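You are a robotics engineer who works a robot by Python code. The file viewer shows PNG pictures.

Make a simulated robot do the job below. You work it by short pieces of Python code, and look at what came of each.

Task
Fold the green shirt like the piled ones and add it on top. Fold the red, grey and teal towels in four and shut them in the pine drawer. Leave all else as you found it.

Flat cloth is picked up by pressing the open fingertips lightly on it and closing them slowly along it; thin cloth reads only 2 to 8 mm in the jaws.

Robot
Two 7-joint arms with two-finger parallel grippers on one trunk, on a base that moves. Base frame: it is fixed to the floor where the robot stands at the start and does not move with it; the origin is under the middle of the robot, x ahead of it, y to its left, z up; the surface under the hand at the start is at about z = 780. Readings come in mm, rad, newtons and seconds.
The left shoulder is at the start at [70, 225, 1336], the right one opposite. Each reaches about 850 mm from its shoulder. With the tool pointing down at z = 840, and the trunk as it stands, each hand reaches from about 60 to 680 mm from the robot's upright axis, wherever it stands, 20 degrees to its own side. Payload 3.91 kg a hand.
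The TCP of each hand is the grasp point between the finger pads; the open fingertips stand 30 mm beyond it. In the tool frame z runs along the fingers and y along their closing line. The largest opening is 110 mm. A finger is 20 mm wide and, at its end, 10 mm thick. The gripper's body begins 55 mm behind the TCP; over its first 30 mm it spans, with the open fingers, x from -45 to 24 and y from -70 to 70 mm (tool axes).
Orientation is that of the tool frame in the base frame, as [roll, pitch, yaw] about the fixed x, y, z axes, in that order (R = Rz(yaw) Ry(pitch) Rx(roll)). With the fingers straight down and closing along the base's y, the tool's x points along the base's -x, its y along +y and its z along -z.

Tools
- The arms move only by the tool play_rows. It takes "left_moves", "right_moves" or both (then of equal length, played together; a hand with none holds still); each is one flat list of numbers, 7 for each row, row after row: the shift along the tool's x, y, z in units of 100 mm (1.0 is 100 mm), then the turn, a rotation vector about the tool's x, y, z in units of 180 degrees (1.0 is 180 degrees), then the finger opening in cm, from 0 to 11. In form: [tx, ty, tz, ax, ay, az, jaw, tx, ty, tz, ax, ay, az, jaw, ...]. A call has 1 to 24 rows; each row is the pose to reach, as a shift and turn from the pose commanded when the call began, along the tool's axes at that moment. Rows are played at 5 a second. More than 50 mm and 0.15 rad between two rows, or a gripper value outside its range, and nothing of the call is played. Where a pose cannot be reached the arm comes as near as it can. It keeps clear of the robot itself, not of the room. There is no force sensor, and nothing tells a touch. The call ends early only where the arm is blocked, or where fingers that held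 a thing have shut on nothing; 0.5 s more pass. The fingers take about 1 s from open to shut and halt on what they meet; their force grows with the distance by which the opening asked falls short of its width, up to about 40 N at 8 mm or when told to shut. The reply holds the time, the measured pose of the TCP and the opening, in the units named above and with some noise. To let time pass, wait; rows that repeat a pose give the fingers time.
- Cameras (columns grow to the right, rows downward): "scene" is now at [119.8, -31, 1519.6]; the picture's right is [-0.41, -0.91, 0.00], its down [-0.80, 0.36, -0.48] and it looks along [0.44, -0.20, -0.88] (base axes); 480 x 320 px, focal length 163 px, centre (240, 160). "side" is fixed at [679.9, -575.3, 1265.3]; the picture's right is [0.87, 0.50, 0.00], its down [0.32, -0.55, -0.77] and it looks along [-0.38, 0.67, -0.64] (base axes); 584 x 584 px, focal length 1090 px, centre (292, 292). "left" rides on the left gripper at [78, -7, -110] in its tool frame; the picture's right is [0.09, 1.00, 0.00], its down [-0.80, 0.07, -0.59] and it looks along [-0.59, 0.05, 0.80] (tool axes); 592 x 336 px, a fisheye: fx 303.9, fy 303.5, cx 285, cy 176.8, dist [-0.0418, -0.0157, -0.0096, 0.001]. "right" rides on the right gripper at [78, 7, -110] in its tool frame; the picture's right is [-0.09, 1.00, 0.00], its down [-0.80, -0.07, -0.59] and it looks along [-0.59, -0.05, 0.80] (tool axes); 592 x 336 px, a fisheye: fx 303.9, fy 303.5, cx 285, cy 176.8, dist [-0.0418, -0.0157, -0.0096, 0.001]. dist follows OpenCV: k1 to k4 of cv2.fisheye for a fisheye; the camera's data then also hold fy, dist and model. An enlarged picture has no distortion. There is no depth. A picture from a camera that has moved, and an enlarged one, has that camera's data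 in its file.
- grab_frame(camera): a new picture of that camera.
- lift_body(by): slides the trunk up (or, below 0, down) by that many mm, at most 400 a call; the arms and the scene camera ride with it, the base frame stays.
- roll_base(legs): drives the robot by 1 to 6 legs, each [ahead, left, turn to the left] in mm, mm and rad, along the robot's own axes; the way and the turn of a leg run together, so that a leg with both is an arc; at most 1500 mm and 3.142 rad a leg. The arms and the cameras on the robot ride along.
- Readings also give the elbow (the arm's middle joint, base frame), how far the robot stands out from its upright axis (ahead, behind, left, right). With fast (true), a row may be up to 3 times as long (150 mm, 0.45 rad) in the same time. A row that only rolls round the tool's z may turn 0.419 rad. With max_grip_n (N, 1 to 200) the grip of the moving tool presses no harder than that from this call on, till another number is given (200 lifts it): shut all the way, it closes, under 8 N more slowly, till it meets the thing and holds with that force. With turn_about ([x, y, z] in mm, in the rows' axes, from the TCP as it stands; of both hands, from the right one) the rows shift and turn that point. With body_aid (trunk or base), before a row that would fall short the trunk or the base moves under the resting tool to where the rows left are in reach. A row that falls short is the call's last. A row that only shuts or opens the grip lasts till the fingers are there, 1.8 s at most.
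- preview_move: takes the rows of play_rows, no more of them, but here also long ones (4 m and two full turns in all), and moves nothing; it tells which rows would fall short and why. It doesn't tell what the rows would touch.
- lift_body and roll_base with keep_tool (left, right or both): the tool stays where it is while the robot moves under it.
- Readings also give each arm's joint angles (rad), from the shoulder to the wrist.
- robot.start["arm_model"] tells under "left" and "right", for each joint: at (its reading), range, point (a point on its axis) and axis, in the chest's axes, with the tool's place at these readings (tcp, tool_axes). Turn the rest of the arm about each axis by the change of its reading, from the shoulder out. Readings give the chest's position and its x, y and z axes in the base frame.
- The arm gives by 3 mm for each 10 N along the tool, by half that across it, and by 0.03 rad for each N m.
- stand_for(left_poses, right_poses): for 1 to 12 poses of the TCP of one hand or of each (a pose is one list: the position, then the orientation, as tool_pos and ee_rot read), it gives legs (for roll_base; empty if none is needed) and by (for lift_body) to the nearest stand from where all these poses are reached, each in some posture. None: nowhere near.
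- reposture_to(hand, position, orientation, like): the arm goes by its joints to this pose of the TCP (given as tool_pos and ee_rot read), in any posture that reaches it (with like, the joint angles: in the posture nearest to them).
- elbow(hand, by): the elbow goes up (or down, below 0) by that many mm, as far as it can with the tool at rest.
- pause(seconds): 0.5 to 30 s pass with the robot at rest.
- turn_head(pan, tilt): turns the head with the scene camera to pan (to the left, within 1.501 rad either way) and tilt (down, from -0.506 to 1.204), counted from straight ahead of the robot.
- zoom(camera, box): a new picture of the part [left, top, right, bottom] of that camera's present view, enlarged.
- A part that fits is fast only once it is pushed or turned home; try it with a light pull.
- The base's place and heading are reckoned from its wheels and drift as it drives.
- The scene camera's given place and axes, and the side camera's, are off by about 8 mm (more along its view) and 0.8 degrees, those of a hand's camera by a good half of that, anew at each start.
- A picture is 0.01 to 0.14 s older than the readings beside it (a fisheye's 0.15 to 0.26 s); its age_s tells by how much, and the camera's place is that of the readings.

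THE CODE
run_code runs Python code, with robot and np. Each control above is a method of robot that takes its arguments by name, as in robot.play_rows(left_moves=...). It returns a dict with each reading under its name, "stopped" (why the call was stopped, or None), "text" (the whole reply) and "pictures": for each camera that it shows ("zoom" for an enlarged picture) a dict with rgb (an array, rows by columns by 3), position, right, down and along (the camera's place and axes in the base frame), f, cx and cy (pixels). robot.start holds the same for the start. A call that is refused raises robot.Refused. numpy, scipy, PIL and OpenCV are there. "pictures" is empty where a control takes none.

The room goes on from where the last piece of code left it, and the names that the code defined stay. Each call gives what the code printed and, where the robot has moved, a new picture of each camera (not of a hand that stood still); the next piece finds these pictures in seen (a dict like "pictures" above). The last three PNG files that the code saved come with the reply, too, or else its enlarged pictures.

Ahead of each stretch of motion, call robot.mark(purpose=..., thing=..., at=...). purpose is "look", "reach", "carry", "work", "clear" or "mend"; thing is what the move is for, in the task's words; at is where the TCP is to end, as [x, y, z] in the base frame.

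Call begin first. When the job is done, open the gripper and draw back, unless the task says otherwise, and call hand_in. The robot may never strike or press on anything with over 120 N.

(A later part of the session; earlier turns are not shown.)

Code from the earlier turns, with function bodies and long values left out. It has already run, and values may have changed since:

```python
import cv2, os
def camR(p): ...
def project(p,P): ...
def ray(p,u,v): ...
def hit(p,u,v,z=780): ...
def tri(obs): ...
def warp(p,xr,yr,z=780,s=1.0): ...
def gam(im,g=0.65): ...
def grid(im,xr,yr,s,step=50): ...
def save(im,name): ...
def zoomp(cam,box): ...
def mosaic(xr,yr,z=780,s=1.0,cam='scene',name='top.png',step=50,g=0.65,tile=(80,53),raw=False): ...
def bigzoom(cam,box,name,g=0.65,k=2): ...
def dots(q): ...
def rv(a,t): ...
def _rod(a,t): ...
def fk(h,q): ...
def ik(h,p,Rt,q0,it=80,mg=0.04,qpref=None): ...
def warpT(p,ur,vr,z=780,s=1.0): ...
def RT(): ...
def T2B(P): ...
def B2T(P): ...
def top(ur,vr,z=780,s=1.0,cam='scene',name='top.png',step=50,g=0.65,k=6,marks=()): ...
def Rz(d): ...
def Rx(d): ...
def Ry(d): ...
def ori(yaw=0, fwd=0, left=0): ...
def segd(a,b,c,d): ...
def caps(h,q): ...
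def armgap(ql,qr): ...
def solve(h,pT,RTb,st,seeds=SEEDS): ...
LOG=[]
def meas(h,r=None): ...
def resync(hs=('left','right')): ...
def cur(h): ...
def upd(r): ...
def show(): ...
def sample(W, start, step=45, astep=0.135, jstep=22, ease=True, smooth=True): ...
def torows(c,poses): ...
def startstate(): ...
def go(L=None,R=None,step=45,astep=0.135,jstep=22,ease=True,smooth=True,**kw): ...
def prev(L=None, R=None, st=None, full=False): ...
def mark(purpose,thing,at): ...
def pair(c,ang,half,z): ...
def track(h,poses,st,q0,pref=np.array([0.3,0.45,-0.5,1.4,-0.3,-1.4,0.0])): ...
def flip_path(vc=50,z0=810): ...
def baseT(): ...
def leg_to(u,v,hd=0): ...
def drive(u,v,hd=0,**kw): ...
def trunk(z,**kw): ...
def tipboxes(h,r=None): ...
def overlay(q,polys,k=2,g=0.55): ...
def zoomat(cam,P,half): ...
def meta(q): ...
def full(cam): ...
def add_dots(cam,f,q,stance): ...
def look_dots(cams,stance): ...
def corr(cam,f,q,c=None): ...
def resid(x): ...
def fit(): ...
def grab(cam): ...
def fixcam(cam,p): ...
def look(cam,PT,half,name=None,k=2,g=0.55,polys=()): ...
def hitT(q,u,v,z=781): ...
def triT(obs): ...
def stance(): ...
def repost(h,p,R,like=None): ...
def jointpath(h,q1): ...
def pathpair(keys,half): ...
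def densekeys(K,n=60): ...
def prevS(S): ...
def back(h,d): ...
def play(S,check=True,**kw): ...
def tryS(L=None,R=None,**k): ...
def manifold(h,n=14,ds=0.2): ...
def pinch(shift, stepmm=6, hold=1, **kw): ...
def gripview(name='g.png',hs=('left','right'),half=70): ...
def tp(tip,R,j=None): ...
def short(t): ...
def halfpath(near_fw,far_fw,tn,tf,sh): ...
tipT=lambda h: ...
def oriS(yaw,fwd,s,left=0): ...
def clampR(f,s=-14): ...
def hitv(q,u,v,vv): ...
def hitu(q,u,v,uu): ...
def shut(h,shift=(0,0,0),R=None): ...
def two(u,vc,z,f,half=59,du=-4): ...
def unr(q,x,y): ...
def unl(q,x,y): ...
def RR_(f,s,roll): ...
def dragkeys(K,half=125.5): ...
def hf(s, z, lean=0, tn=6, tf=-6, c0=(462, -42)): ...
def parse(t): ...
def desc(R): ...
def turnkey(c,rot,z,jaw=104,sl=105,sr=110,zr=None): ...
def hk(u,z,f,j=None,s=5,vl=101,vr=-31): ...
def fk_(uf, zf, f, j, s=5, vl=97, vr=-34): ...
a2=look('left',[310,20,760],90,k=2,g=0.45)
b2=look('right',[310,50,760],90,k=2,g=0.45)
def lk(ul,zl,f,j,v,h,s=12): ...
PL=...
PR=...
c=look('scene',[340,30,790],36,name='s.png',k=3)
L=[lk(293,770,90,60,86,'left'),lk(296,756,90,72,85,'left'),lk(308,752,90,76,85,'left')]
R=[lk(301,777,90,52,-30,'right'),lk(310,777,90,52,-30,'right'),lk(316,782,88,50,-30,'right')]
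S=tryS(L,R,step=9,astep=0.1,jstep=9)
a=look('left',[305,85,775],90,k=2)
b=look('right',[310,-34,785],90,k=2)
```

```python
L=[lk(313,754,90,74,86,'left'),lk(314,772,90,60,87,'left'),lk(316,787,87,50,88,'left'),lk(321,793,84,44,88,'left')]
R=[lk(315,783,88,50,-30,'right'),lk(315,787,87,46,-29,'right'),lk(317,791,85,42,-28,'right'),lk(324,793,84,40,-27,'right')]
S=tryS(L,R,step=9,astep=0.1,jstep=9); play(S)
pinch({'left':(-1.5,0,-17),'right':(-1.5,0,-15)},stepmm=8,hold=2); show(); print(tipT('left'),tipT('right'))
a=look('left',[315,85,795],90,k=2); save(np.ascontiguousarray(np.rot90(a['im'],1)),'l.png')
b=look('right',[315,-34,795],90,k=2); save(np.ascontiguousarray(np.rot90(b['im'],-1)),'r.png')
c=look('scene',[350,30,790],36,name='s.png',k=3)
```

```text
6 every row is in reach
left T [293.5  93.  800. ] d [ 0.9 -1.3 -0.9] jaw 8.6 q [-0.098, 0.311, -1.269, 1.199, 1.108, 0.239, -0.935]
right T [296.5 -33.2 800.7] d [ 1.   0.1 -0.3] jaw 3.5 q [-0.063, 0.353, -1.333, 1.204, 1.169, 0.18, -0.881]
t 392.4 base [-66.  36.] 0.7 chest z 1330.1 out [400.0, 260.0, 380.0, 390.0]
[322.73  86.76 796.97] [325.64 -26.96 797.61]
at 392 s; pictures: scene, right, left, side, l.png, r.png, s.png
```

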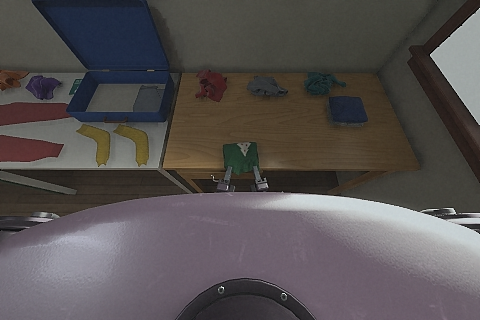

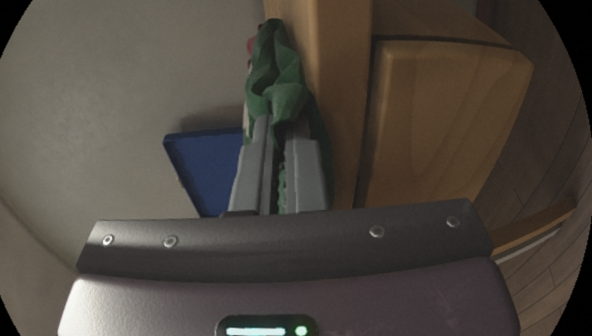

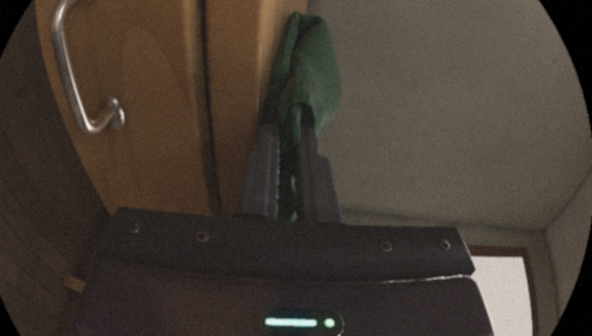

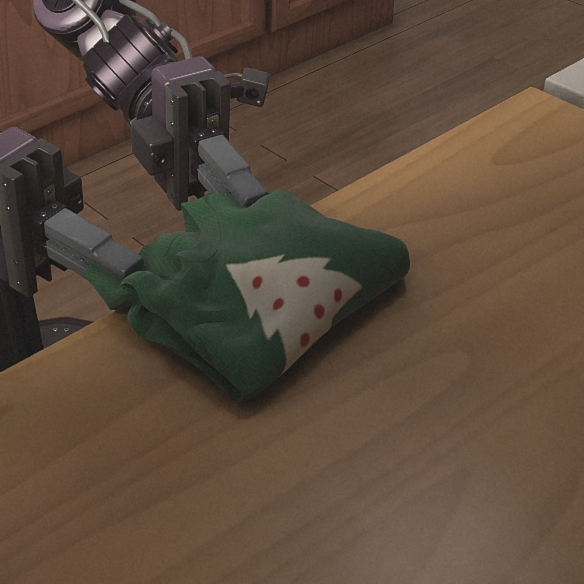

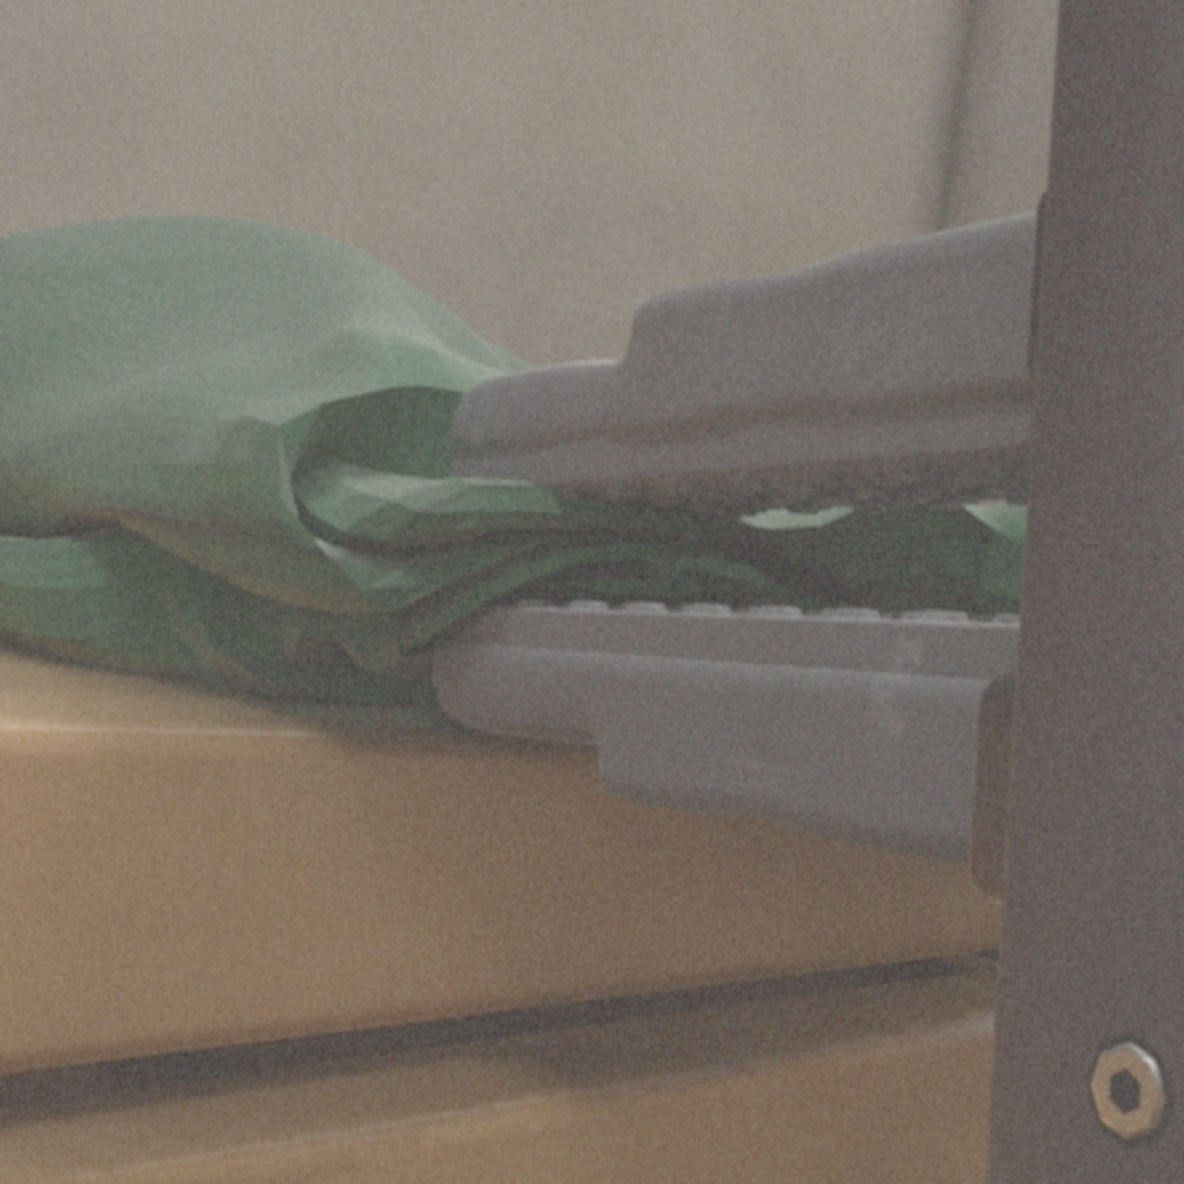

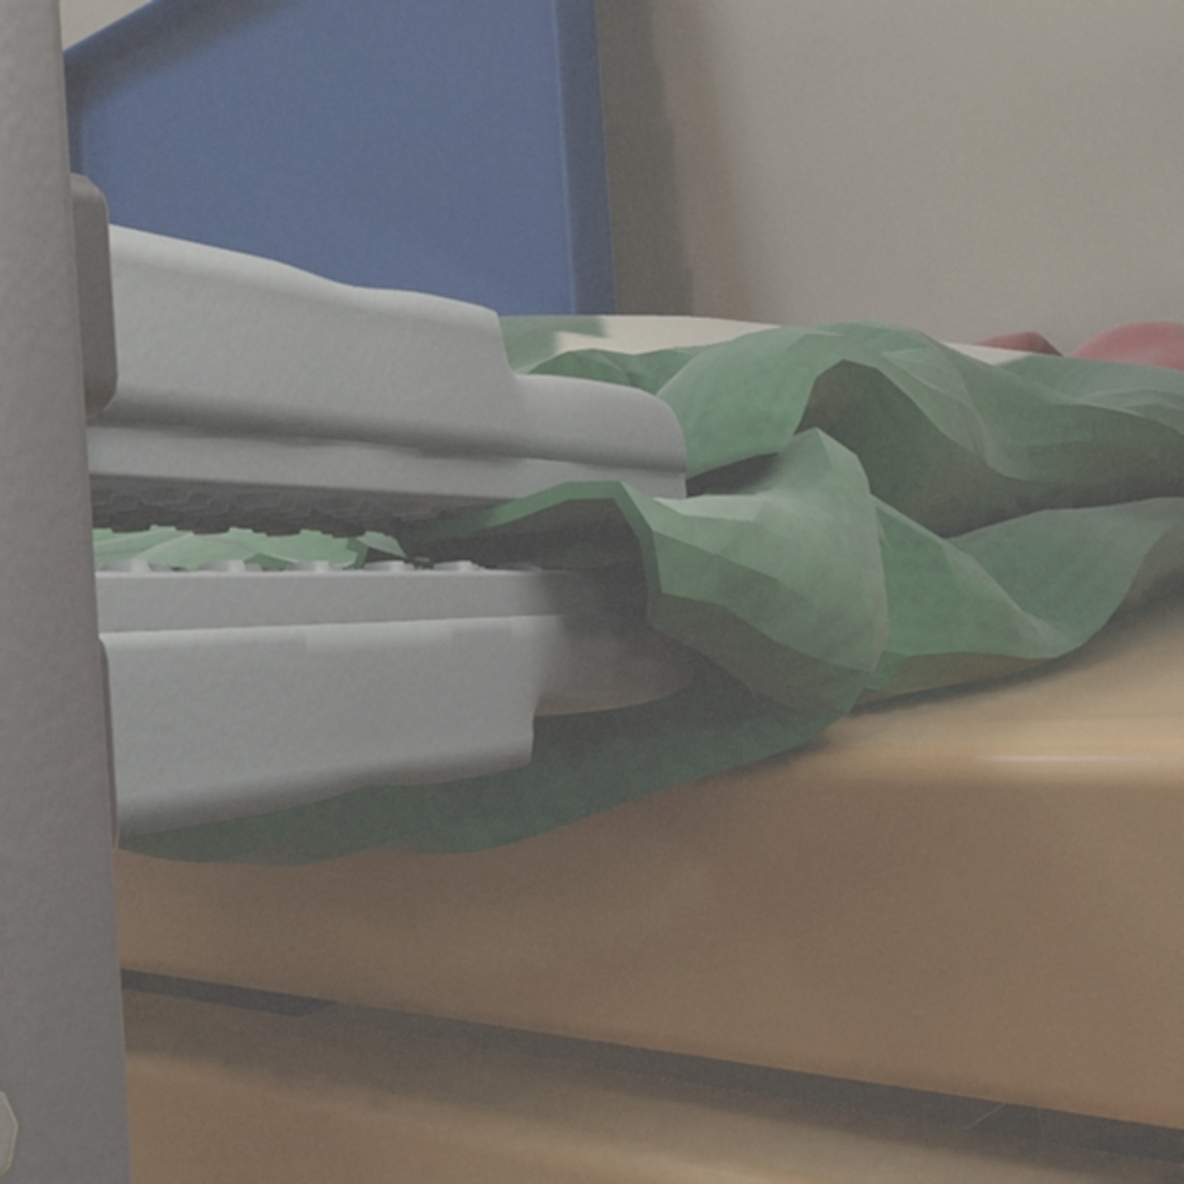

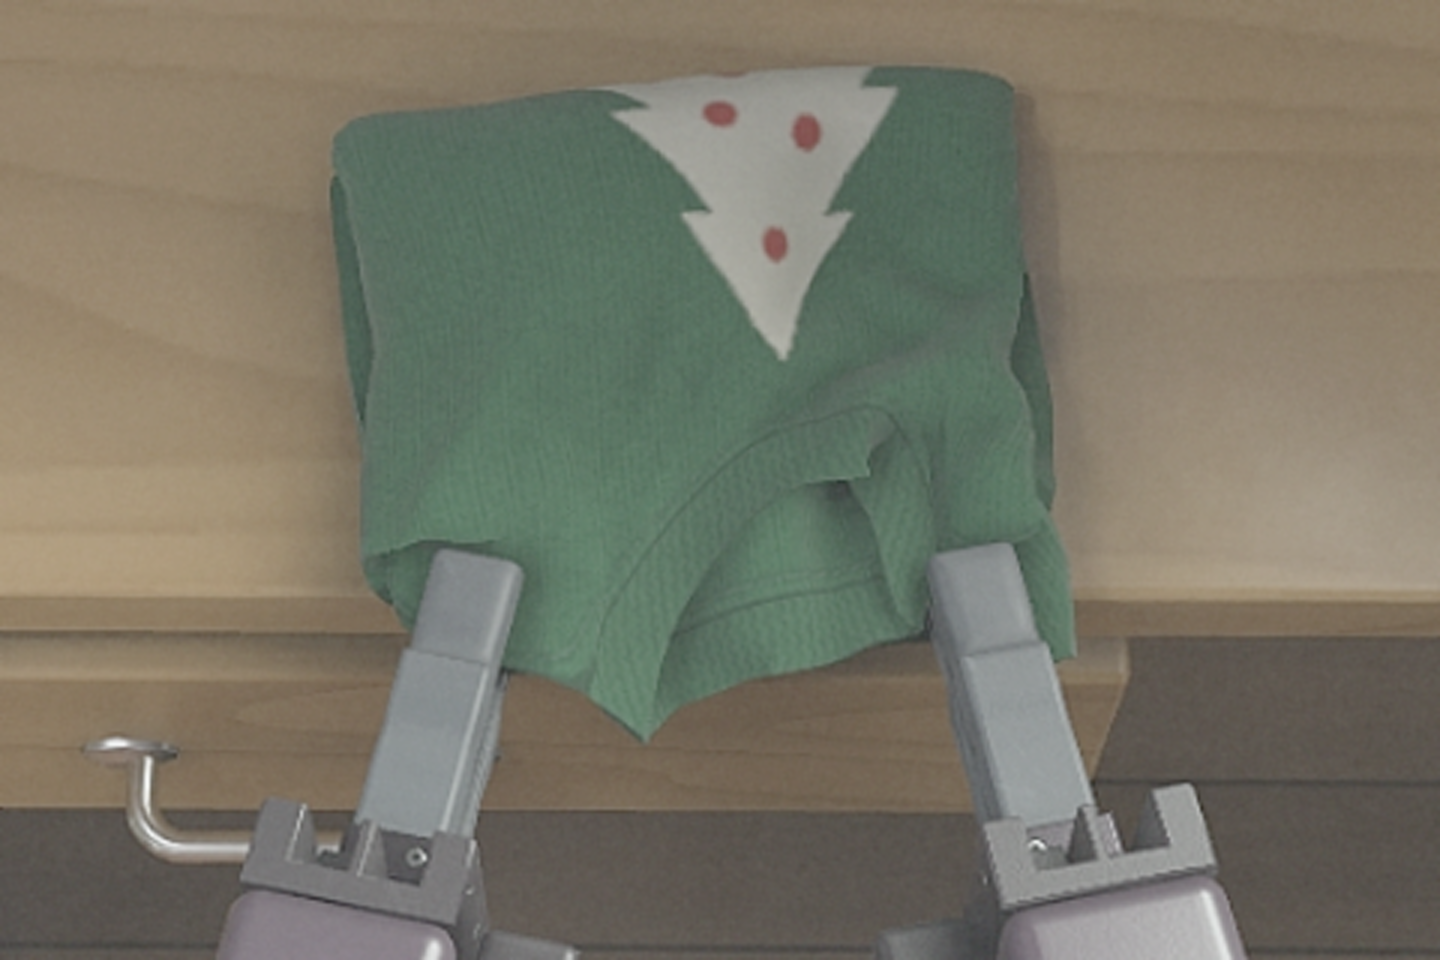

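```python
mark('mend','green shirt',(305,-36,818))
v=-31
R=[lk(322,794,78,20,-28,'right'),lk(321,794,58,38,v,'right',10),lk(321,794,38,44,v,'right',8),lk(321,794,21,32,v,'right',7)]
S=tryS(R=R,step=12,astep=0.135,jstep=9); play(S); show()
b=look('right',[335,-34,800],90,k=2); save(np.ascontiguousarray(np.rot90(b['im'],-1)),'r.png')
d=look('side',[340,-10,800],110,name='d.png',k=2)
```

```text
11 every row is in reach
left T [293.6  93.2 800. ] d [ 1.  -1.  -0.9] jaw 8.6 q [-0.099, 0.312, -1.271, 1.203, 1.108, 0.237, -0.937]
right T [326.7 -34.7 827.2] d [ 1.5 -0.  -0.3] jaw 31.2 q [-0.089, 0.421, -0.66, 1.841, -0.237, -1.134, -0.574]
t 395.0 base [-66.  36.] 0.7 chest z 1329.7 out [430.0, 260.0, 380.0, 410.0]
at 395 s; pictures: scene, right, side, r.png, d.png
```

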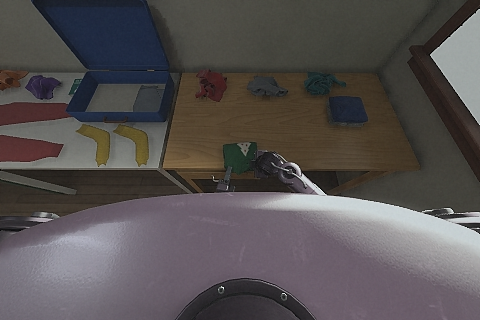

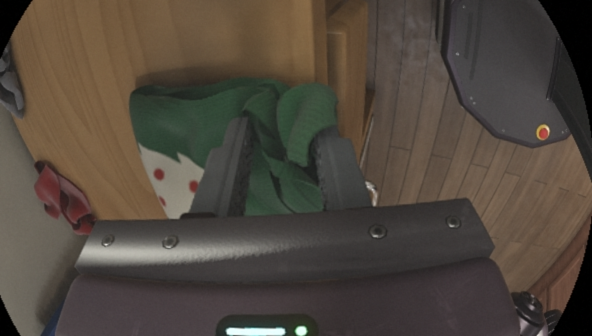

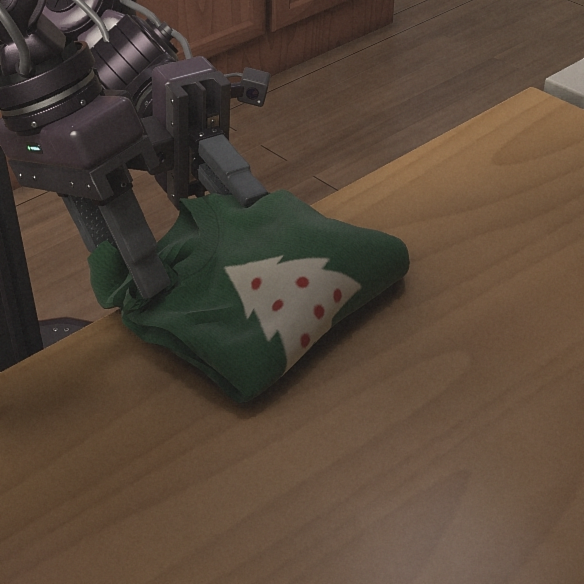

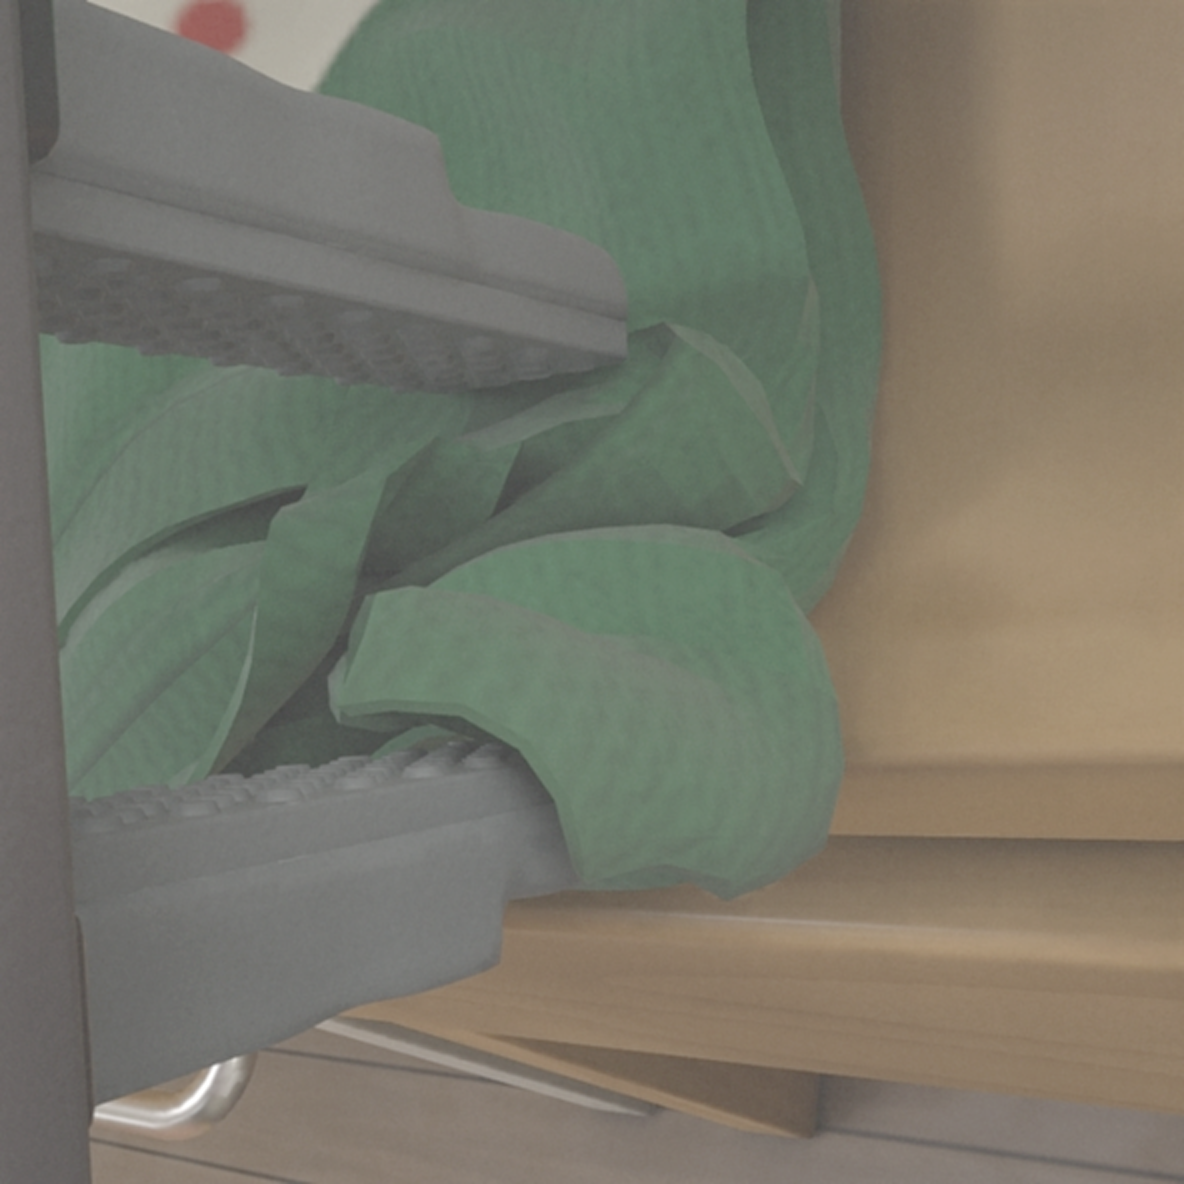

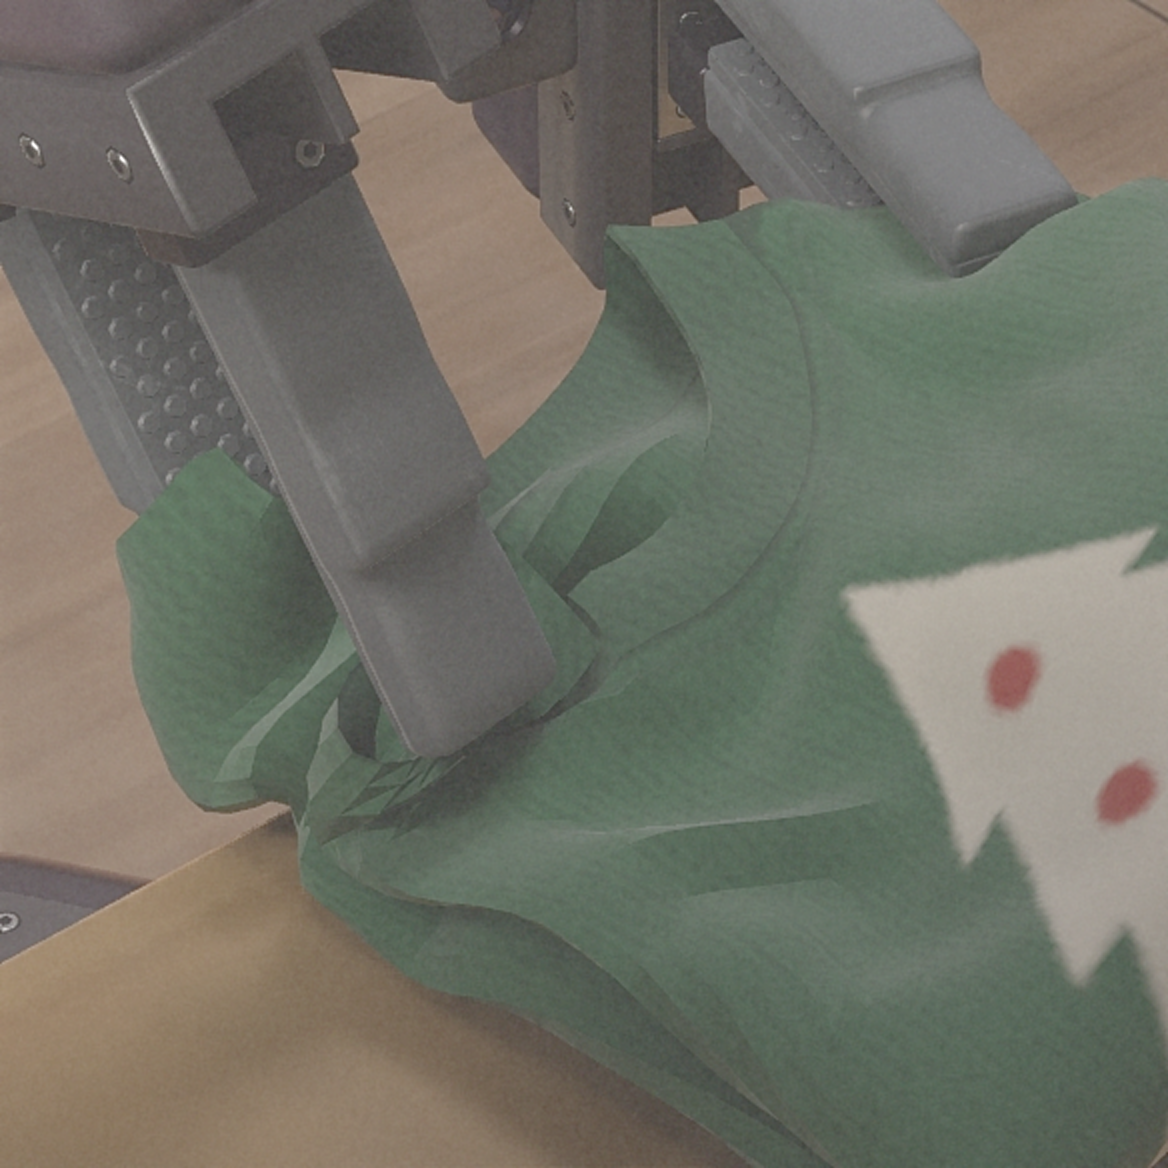

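```python
R=[lk(321,794,27,40,v,'right',7),lk(321,794,17,46,v,'right',7),lk(321,794,1,44,v,'right',7)]
S=tryS(R=R,step=10,astep=0.1,jstep=8); play(S)
b=look('right',[340,-34,800],90,k=1); im1=np.rot90(b['im'],-1)
R=[lk(321,794,2,34,v,'right',7),lk(321,794,6,20,v,'right',7),lk(321,794,12,8,v,'right',7)]
R[-1]=(R[-1][0],R[-1][1],0)
S=tryS(R=R,step=10,astep=0.1,jstep=7,ease=False); S['right']+=[S['right'][-1]]*2; play(S); show()
b=look('right',[330,-34,800],90,k=1); save(np.hstack([im1,np.rot90(b['im'],-1)]),'r.png')
d=look('side',[360,20,800],170,name='d.png',k=2)
```

```text
7 every row is in reach
7 every row is in reach
left T [293.7  93.6 800.3] d [ 1.1 -0.7 -0.6] jaw 8.6 q [-0.098, 0.314, -1.271, 1.206, 1.108, 0.236, -0.937]
right T [319.8 -34.6 824. ] d [1.1 0.  0. ] jaw 8.6 q [-0.136, 0.225, -0.433, 1.787, -0.532, -1.278, -0.557]
t 399.4 base [-66.  36.] 0.7 chest z 1329.7 out [430.0, 260.0, 380.0, 350.0]
at 400 s; pictures: scene, right, side, r.png, d.png
```

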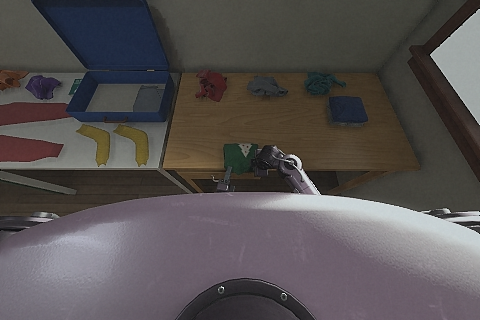

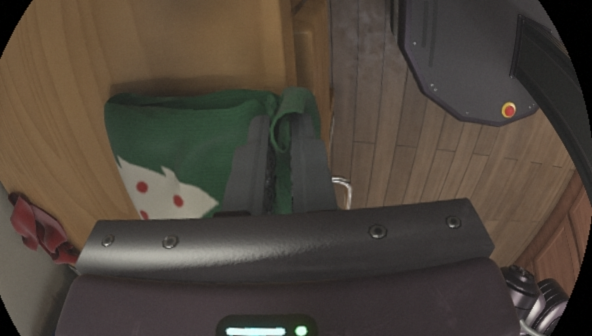

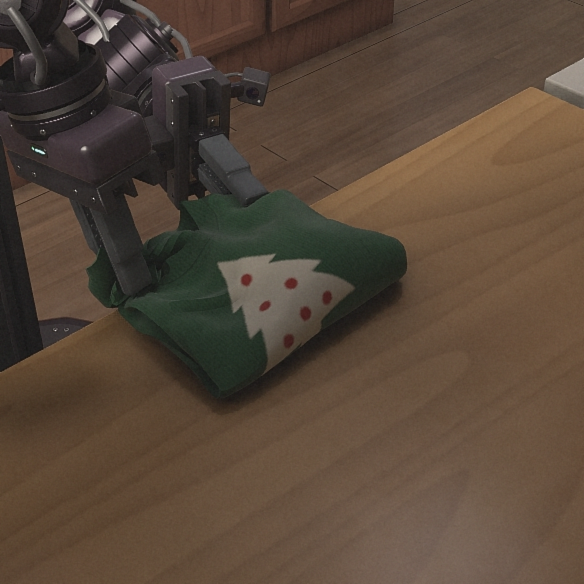

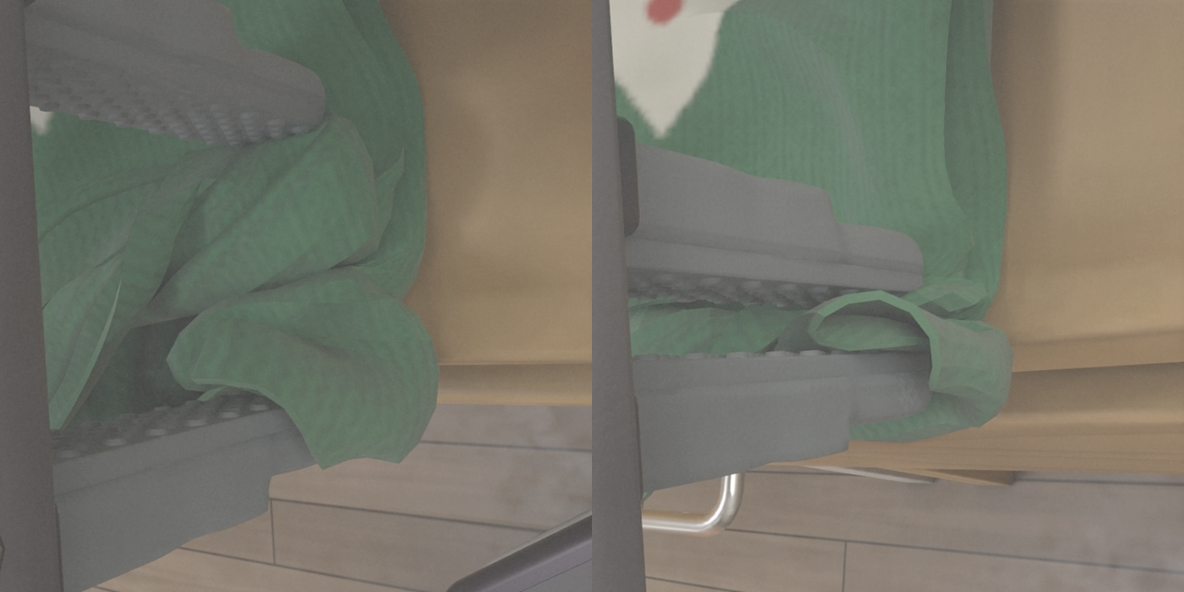

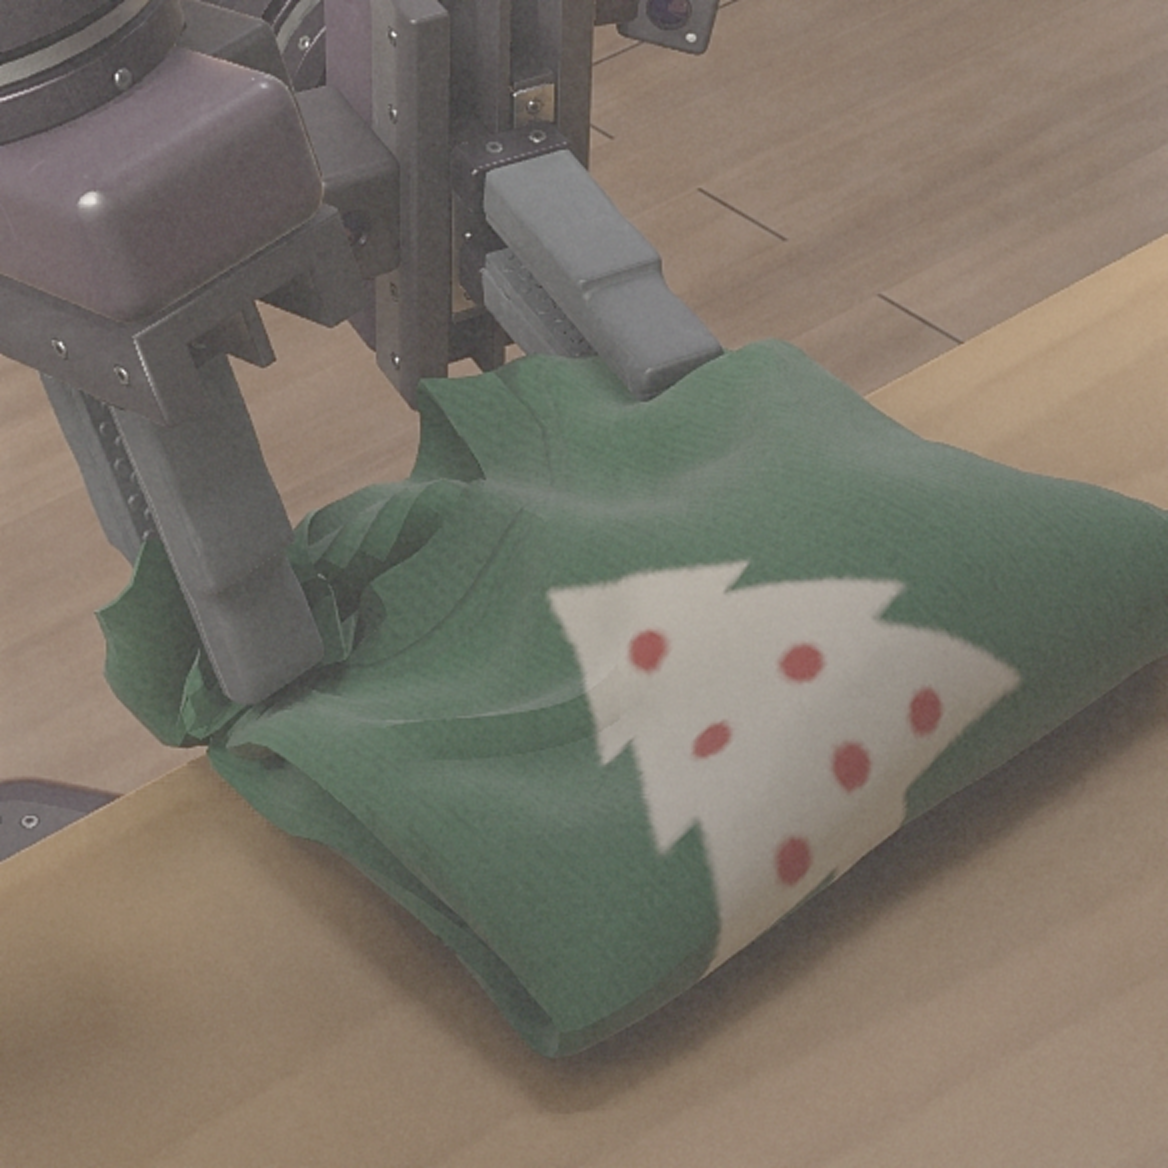

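```python
def pk(c,az,z,f,s=10,j=None,fr=None,half=58):
    e=Rz(az)@np.array([0,half,0.]); C=np.array([c[0],c[1],z],float)
    return tp(C+e,Rz(az)@oriS(-90,f,-s),j),tp(C-e,Rz(az)@oriS(90,f if fr is None else fr,-s),j)
def laykeys(st,f1=20,f2=40,s=8):
    b=np.array(st[:2]); d=(Rz(st[2])@np.array([1,0,0.]))[:2]
    return [pk(b+d*430,st[2],900,45,s),pk(b+d*480,st[2],985,40,s),pk((b+d*480+[655,-625])/2,(st[2]-90)/2,985,30,s),pk((655,-625),-90,978,f1,s),pk((655,-612),-90,945,f1+5,s),pk((655,-570),-90,905,(f1+f2)/2+3,s),pk((655,-505),-90,835,f2,s),pk((655,-455),-90,865,f2,s)]
res=[]
for st in [(150,-330,-30,1330),(150,-330,-30,1400),(150,-400,-20,1350),(150,-250,-35,1330),(150,-300,-45,1330),(150,-350,-45,1350),(170,-380,-35,1350),(150,-450,-15,1350),(120,-300,-30,1300),(180,-300,-40,1350)]:
    ks=laykeys(st)
    print(st,short(prev([k[0] for k in ks],[k[1] for k in ks],st=st)))
```

```text
(150, -330, -30, 1330) left: row 3 (row 3: the arm would meet the robot's body | right: row 7, 8 (row 7: the arm would meet the robot's body
(150, -330, -30, 1400) right: row 7, 8 (row 7: the arm would meet the robot's body
(150, -400, -20, 1350) right: row 7, 8 (row 7: the arm would meet the robot's body
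(150, -250, -35, 1330) left: row 3 (row 3: the arm would meet the robot's body | right: row 7, 8 (row 7: the arm would meet the robot's body
(150, -300, -45, 1330) left: row 3 (row 3: the arm would meet the robot's body | right: row 6, 7, 8 (row 6: the arm would meet the robot's body
(150, -350, -45, 1350) left: row 3, 4, 5, 6, 7 (row 3: the arm would meet the robot's body | right: row 4, 5, 6, 7, 8 (row 4: the arm would meet the other arm
(170, -380, -35, 1350) left: row 3 (row 3: the arm would meet the robot's body | right: row 6, 7, 8 (row 6: the arm would meet the robot's body
(150, -450, -15, 1350) right: row 6, 7, 8 (row 6: the arm would meet the robot's body
(120, -300, -30, 1300) left: row 3, 4, 5, 6 (row 3: the arm would meet the robot's body | right: row 5, 6, 7, 8 (row 5: the arm would meet the other arm
(180, -300, -40, 1350) left: row 3, 4, 5, 6 (row 3: the arm would meet the robot's body | right: row 5, 6, 7, 8 (row 5: the arm would meet the other arm
at 400 s; pictures: scene, side
```

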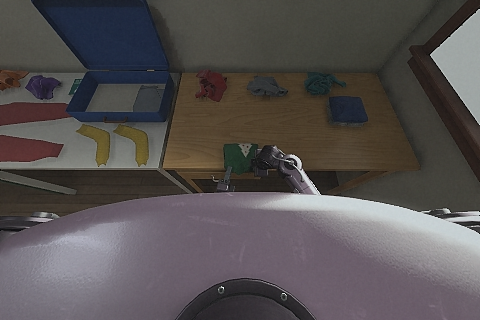

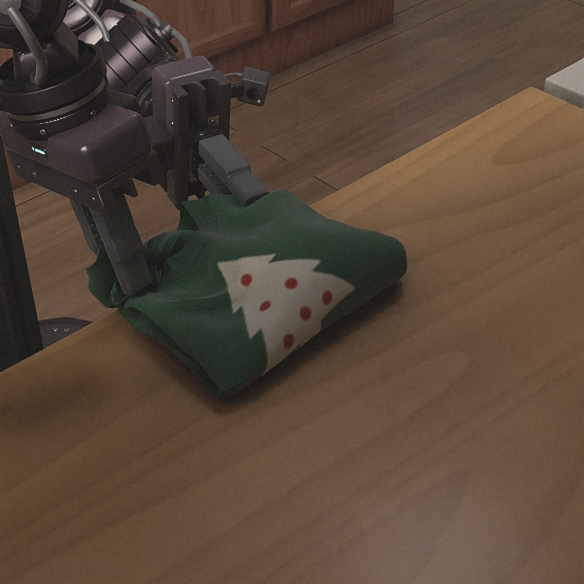

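```python
def pk(c,az,z,f,s=10,j=None,fr=None,half=58,sr=None):
    e=Rz(az)@np.array([0,half,0.]); C=np.array([c[0],c[1],z],float)
    return tp(C+e,Rz(az)@oriS(-90,f,-s),j),tp(C-e,Rz(az)@oriS(90,f if fr is None else fr,-(s if sr is None else sr)),j)
def laykeys(st,f1=15,f2=45,fr=30,s=4,sr=12):
    b=np.array(st[:2]); d=(Rz(st[2])@np.array([1,0,0.]))[:2]
    return [pk(b+d*430,st[2],900,45,s,sr=sr),pk(b+d*500,st[2],985,40,s,sr=sr),pk((b+d*520+[655,-625])/2,(st[2]-90)/2,985,30,s,sr=sr),pk((655,-625),-90,978,f1,s,sr=sr),pk((655,-612),-90,945,f1+5,s,sr=sr),pk((655,-570),-90,905,(f1+f2)/2+3,s,fr=(f1+fr)/2+3,sr=sr),pk((655,-505),-90,835,f2,s,fr=fr,sr=sr),pk((655,-465),-90,865,f2,s,fr=fr,sr=sr)]
import itertools
for st in [(150,-330,-30,1380),(150,-280,-30,1380),(150,-330,-20,1380),(150,-280,-20,1350),(150,-380,-10,1380),(150,-300,-10,1350),(120,-330,-20,1350),(150,-230,-25,1330)]:
    out=[]
    for fr in (45,35,25):
        ks=laykeys(st,fr=fr)
        out.append(short(prev([k[0] for k in ks],[k[1] for k in ks],st=st)).replace('the arm would meet','')[:70])
    print(st,out)
```

```text
(150, -330, -30, 1380) ["right: row 7, 8 (row 7:  the robot's body", "right: row 8 (row 8:  the robot's body", 'OK']
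(150, -280, -30, 1380) ["right: row 8 (row 8:  the robot's body", 'OK', 'OK']
(150, -330, -20, 1380) ['OK', 'OK', 'OK']
(150, -280, -20, 1350) ["left: row 3, 4, 5 (row 3:  the robot's body | right: row 7, 8 (row 7: ", "left: row 3, 4, 5 (row 3:  the robot's body", "left: row 3, 4, 5 (row 3:  the robot's body"]
(150, -380, -10, 1380) ["left: row 4, 5 (row 4:  the robot's body", "left: row 4, 5 (row 4:  the robot's body", "left: row 4, 5 (row 4:  the robot's body"]
(150, -300, -10, 1350) ["left: row 3, 4, 5, 6 (row 3:  the robot's body | right: row 7, 8 (row ", "left: row 3, 4, 5, 6 (row 3:  the robot's body", "left: row 3, 4, 5, 6 (row 3:  the robot's body"]
(120, -330, -20, 1350) ["left: row 3 (row 3:  the robot's body | right: row 8 (row 8:  the robo", "left: row 3 (row 3:  the robot's body", "left: row 3 (row 3:  the robot's body"]
(150, -230, -25, 1330) ["left: row 3, 4, 5 (row 3:  the robot's body | right: row 8 (row 8:  th", "left: row 3, 4, 5 (row 3:  the robot's body", "left: row 3, 4, 5 (row 3:  the robot's body"]
at 400 s; pictures: scene, side
```

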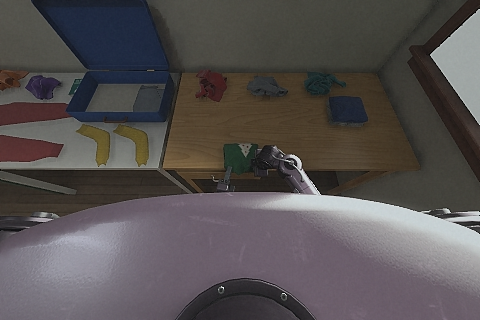

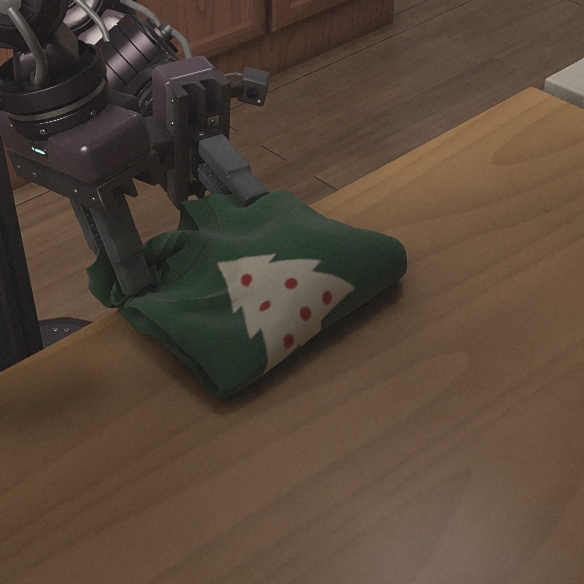

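```python
qr=grab('right'); qd=grab('side'); ql=grab('left')
save(np.hstack([cv2.resize(gam(qr['rgb'],0.5),None,fx=2,fy=2)]),'r.png')
save(cv2.resize(gam(qd['rgb'],0.5),None,fx=2,fy=2),'d.png')
print(robot.start.get('stands out'),robot.start.get('trunk travel left (down, up)'))
for t in LOG[:6]:
    o=parse(t); print(o.get('stands out'),o.get('left_tool_pos'),o.get('right_tool_pos'))
```

```text
[540.0, 260.0, 280.0, 570.0] [-831.0, 109.0]
[540.0, 260.0, 280.0, 570.0] [599.8, -60.3, 929.3] [417.0, -379.7, 1011.9]
[650.0, 260.0, 300.0, 290.0] [367.4, -109.6, 900.8] [668.6, -201.9, 900.6]
[640.0, 260.0, 300.0, 280.0] [367.7, -109.5, 835.6] [667.9, -201.6, 835.8]
[640.0, 260.0, 300.0, 280.0] [357.7, -107.7, 812.8] [660.7, -200.0, 812.4]
[640.0, 260.0, 300.0, 280.0] [357.5, -107.7, 812.5] [660.8, -200.0, 812.2]
[640.0, 260.0, 300.0, 280.0] [358.3, -108.1, 812.6] [661.1, -200.0, 812.2]
at 400 s; pictures: r.png, d.png
```

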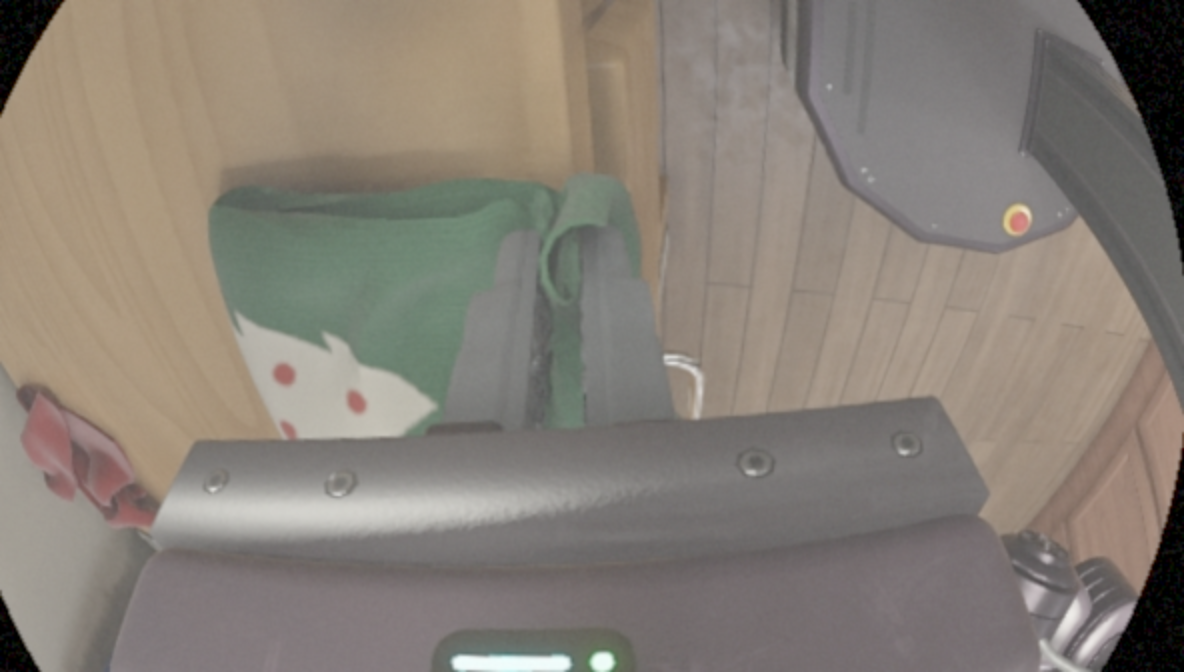

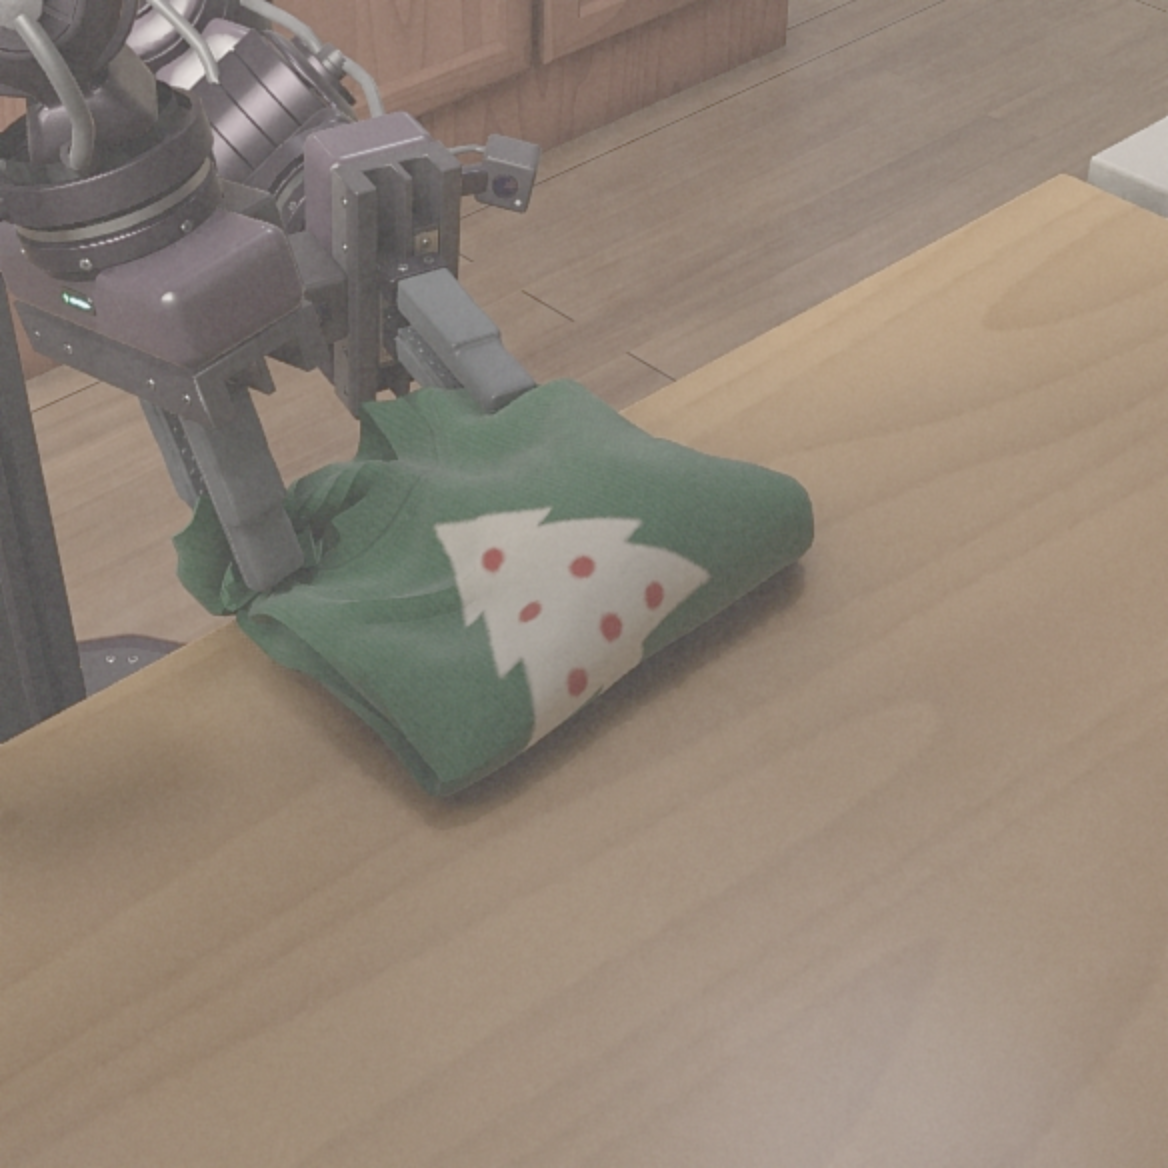

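```python
show()
```

```text
left T [293.7  93.6 800.3] d [ 1.1 -0.7 -0.6] jaw 8.6 q [-0.098, 0.314, -1.271, 1.206, 1.108, 0.236, -0.937]
right T [319.8 -34.6 824. ] d [1.1 0.  0. ] jaw 8.6 q [-0.136, 0.225, -0.433, 1.787, -0.532, -1.278, -0.557]
t 399.4 base [-66.  36.] 0.7 chest z 1329.7 out [430.0, 260.0, 380.0, 350.0]
at 400 s; pictures: none, as the robot has not moved
```

```python
p=grab('scene'); save(cv2.resize(gam(p['rgb'],0.7),None,fx=2.5,fy=2.5,interpolation=cv2.INTER_CUBIC),'a.png')
p=grab('side'); save(cv2.resize(gam(p['rgb'],0.7),None,fx=1.6,fy=1.6,interpolation=cv2.INTER_CUBIC),'b.png')
gripview('g.png',half=110)
```

```text
at 400 s; pictures: a.png, b.png, g.png
```

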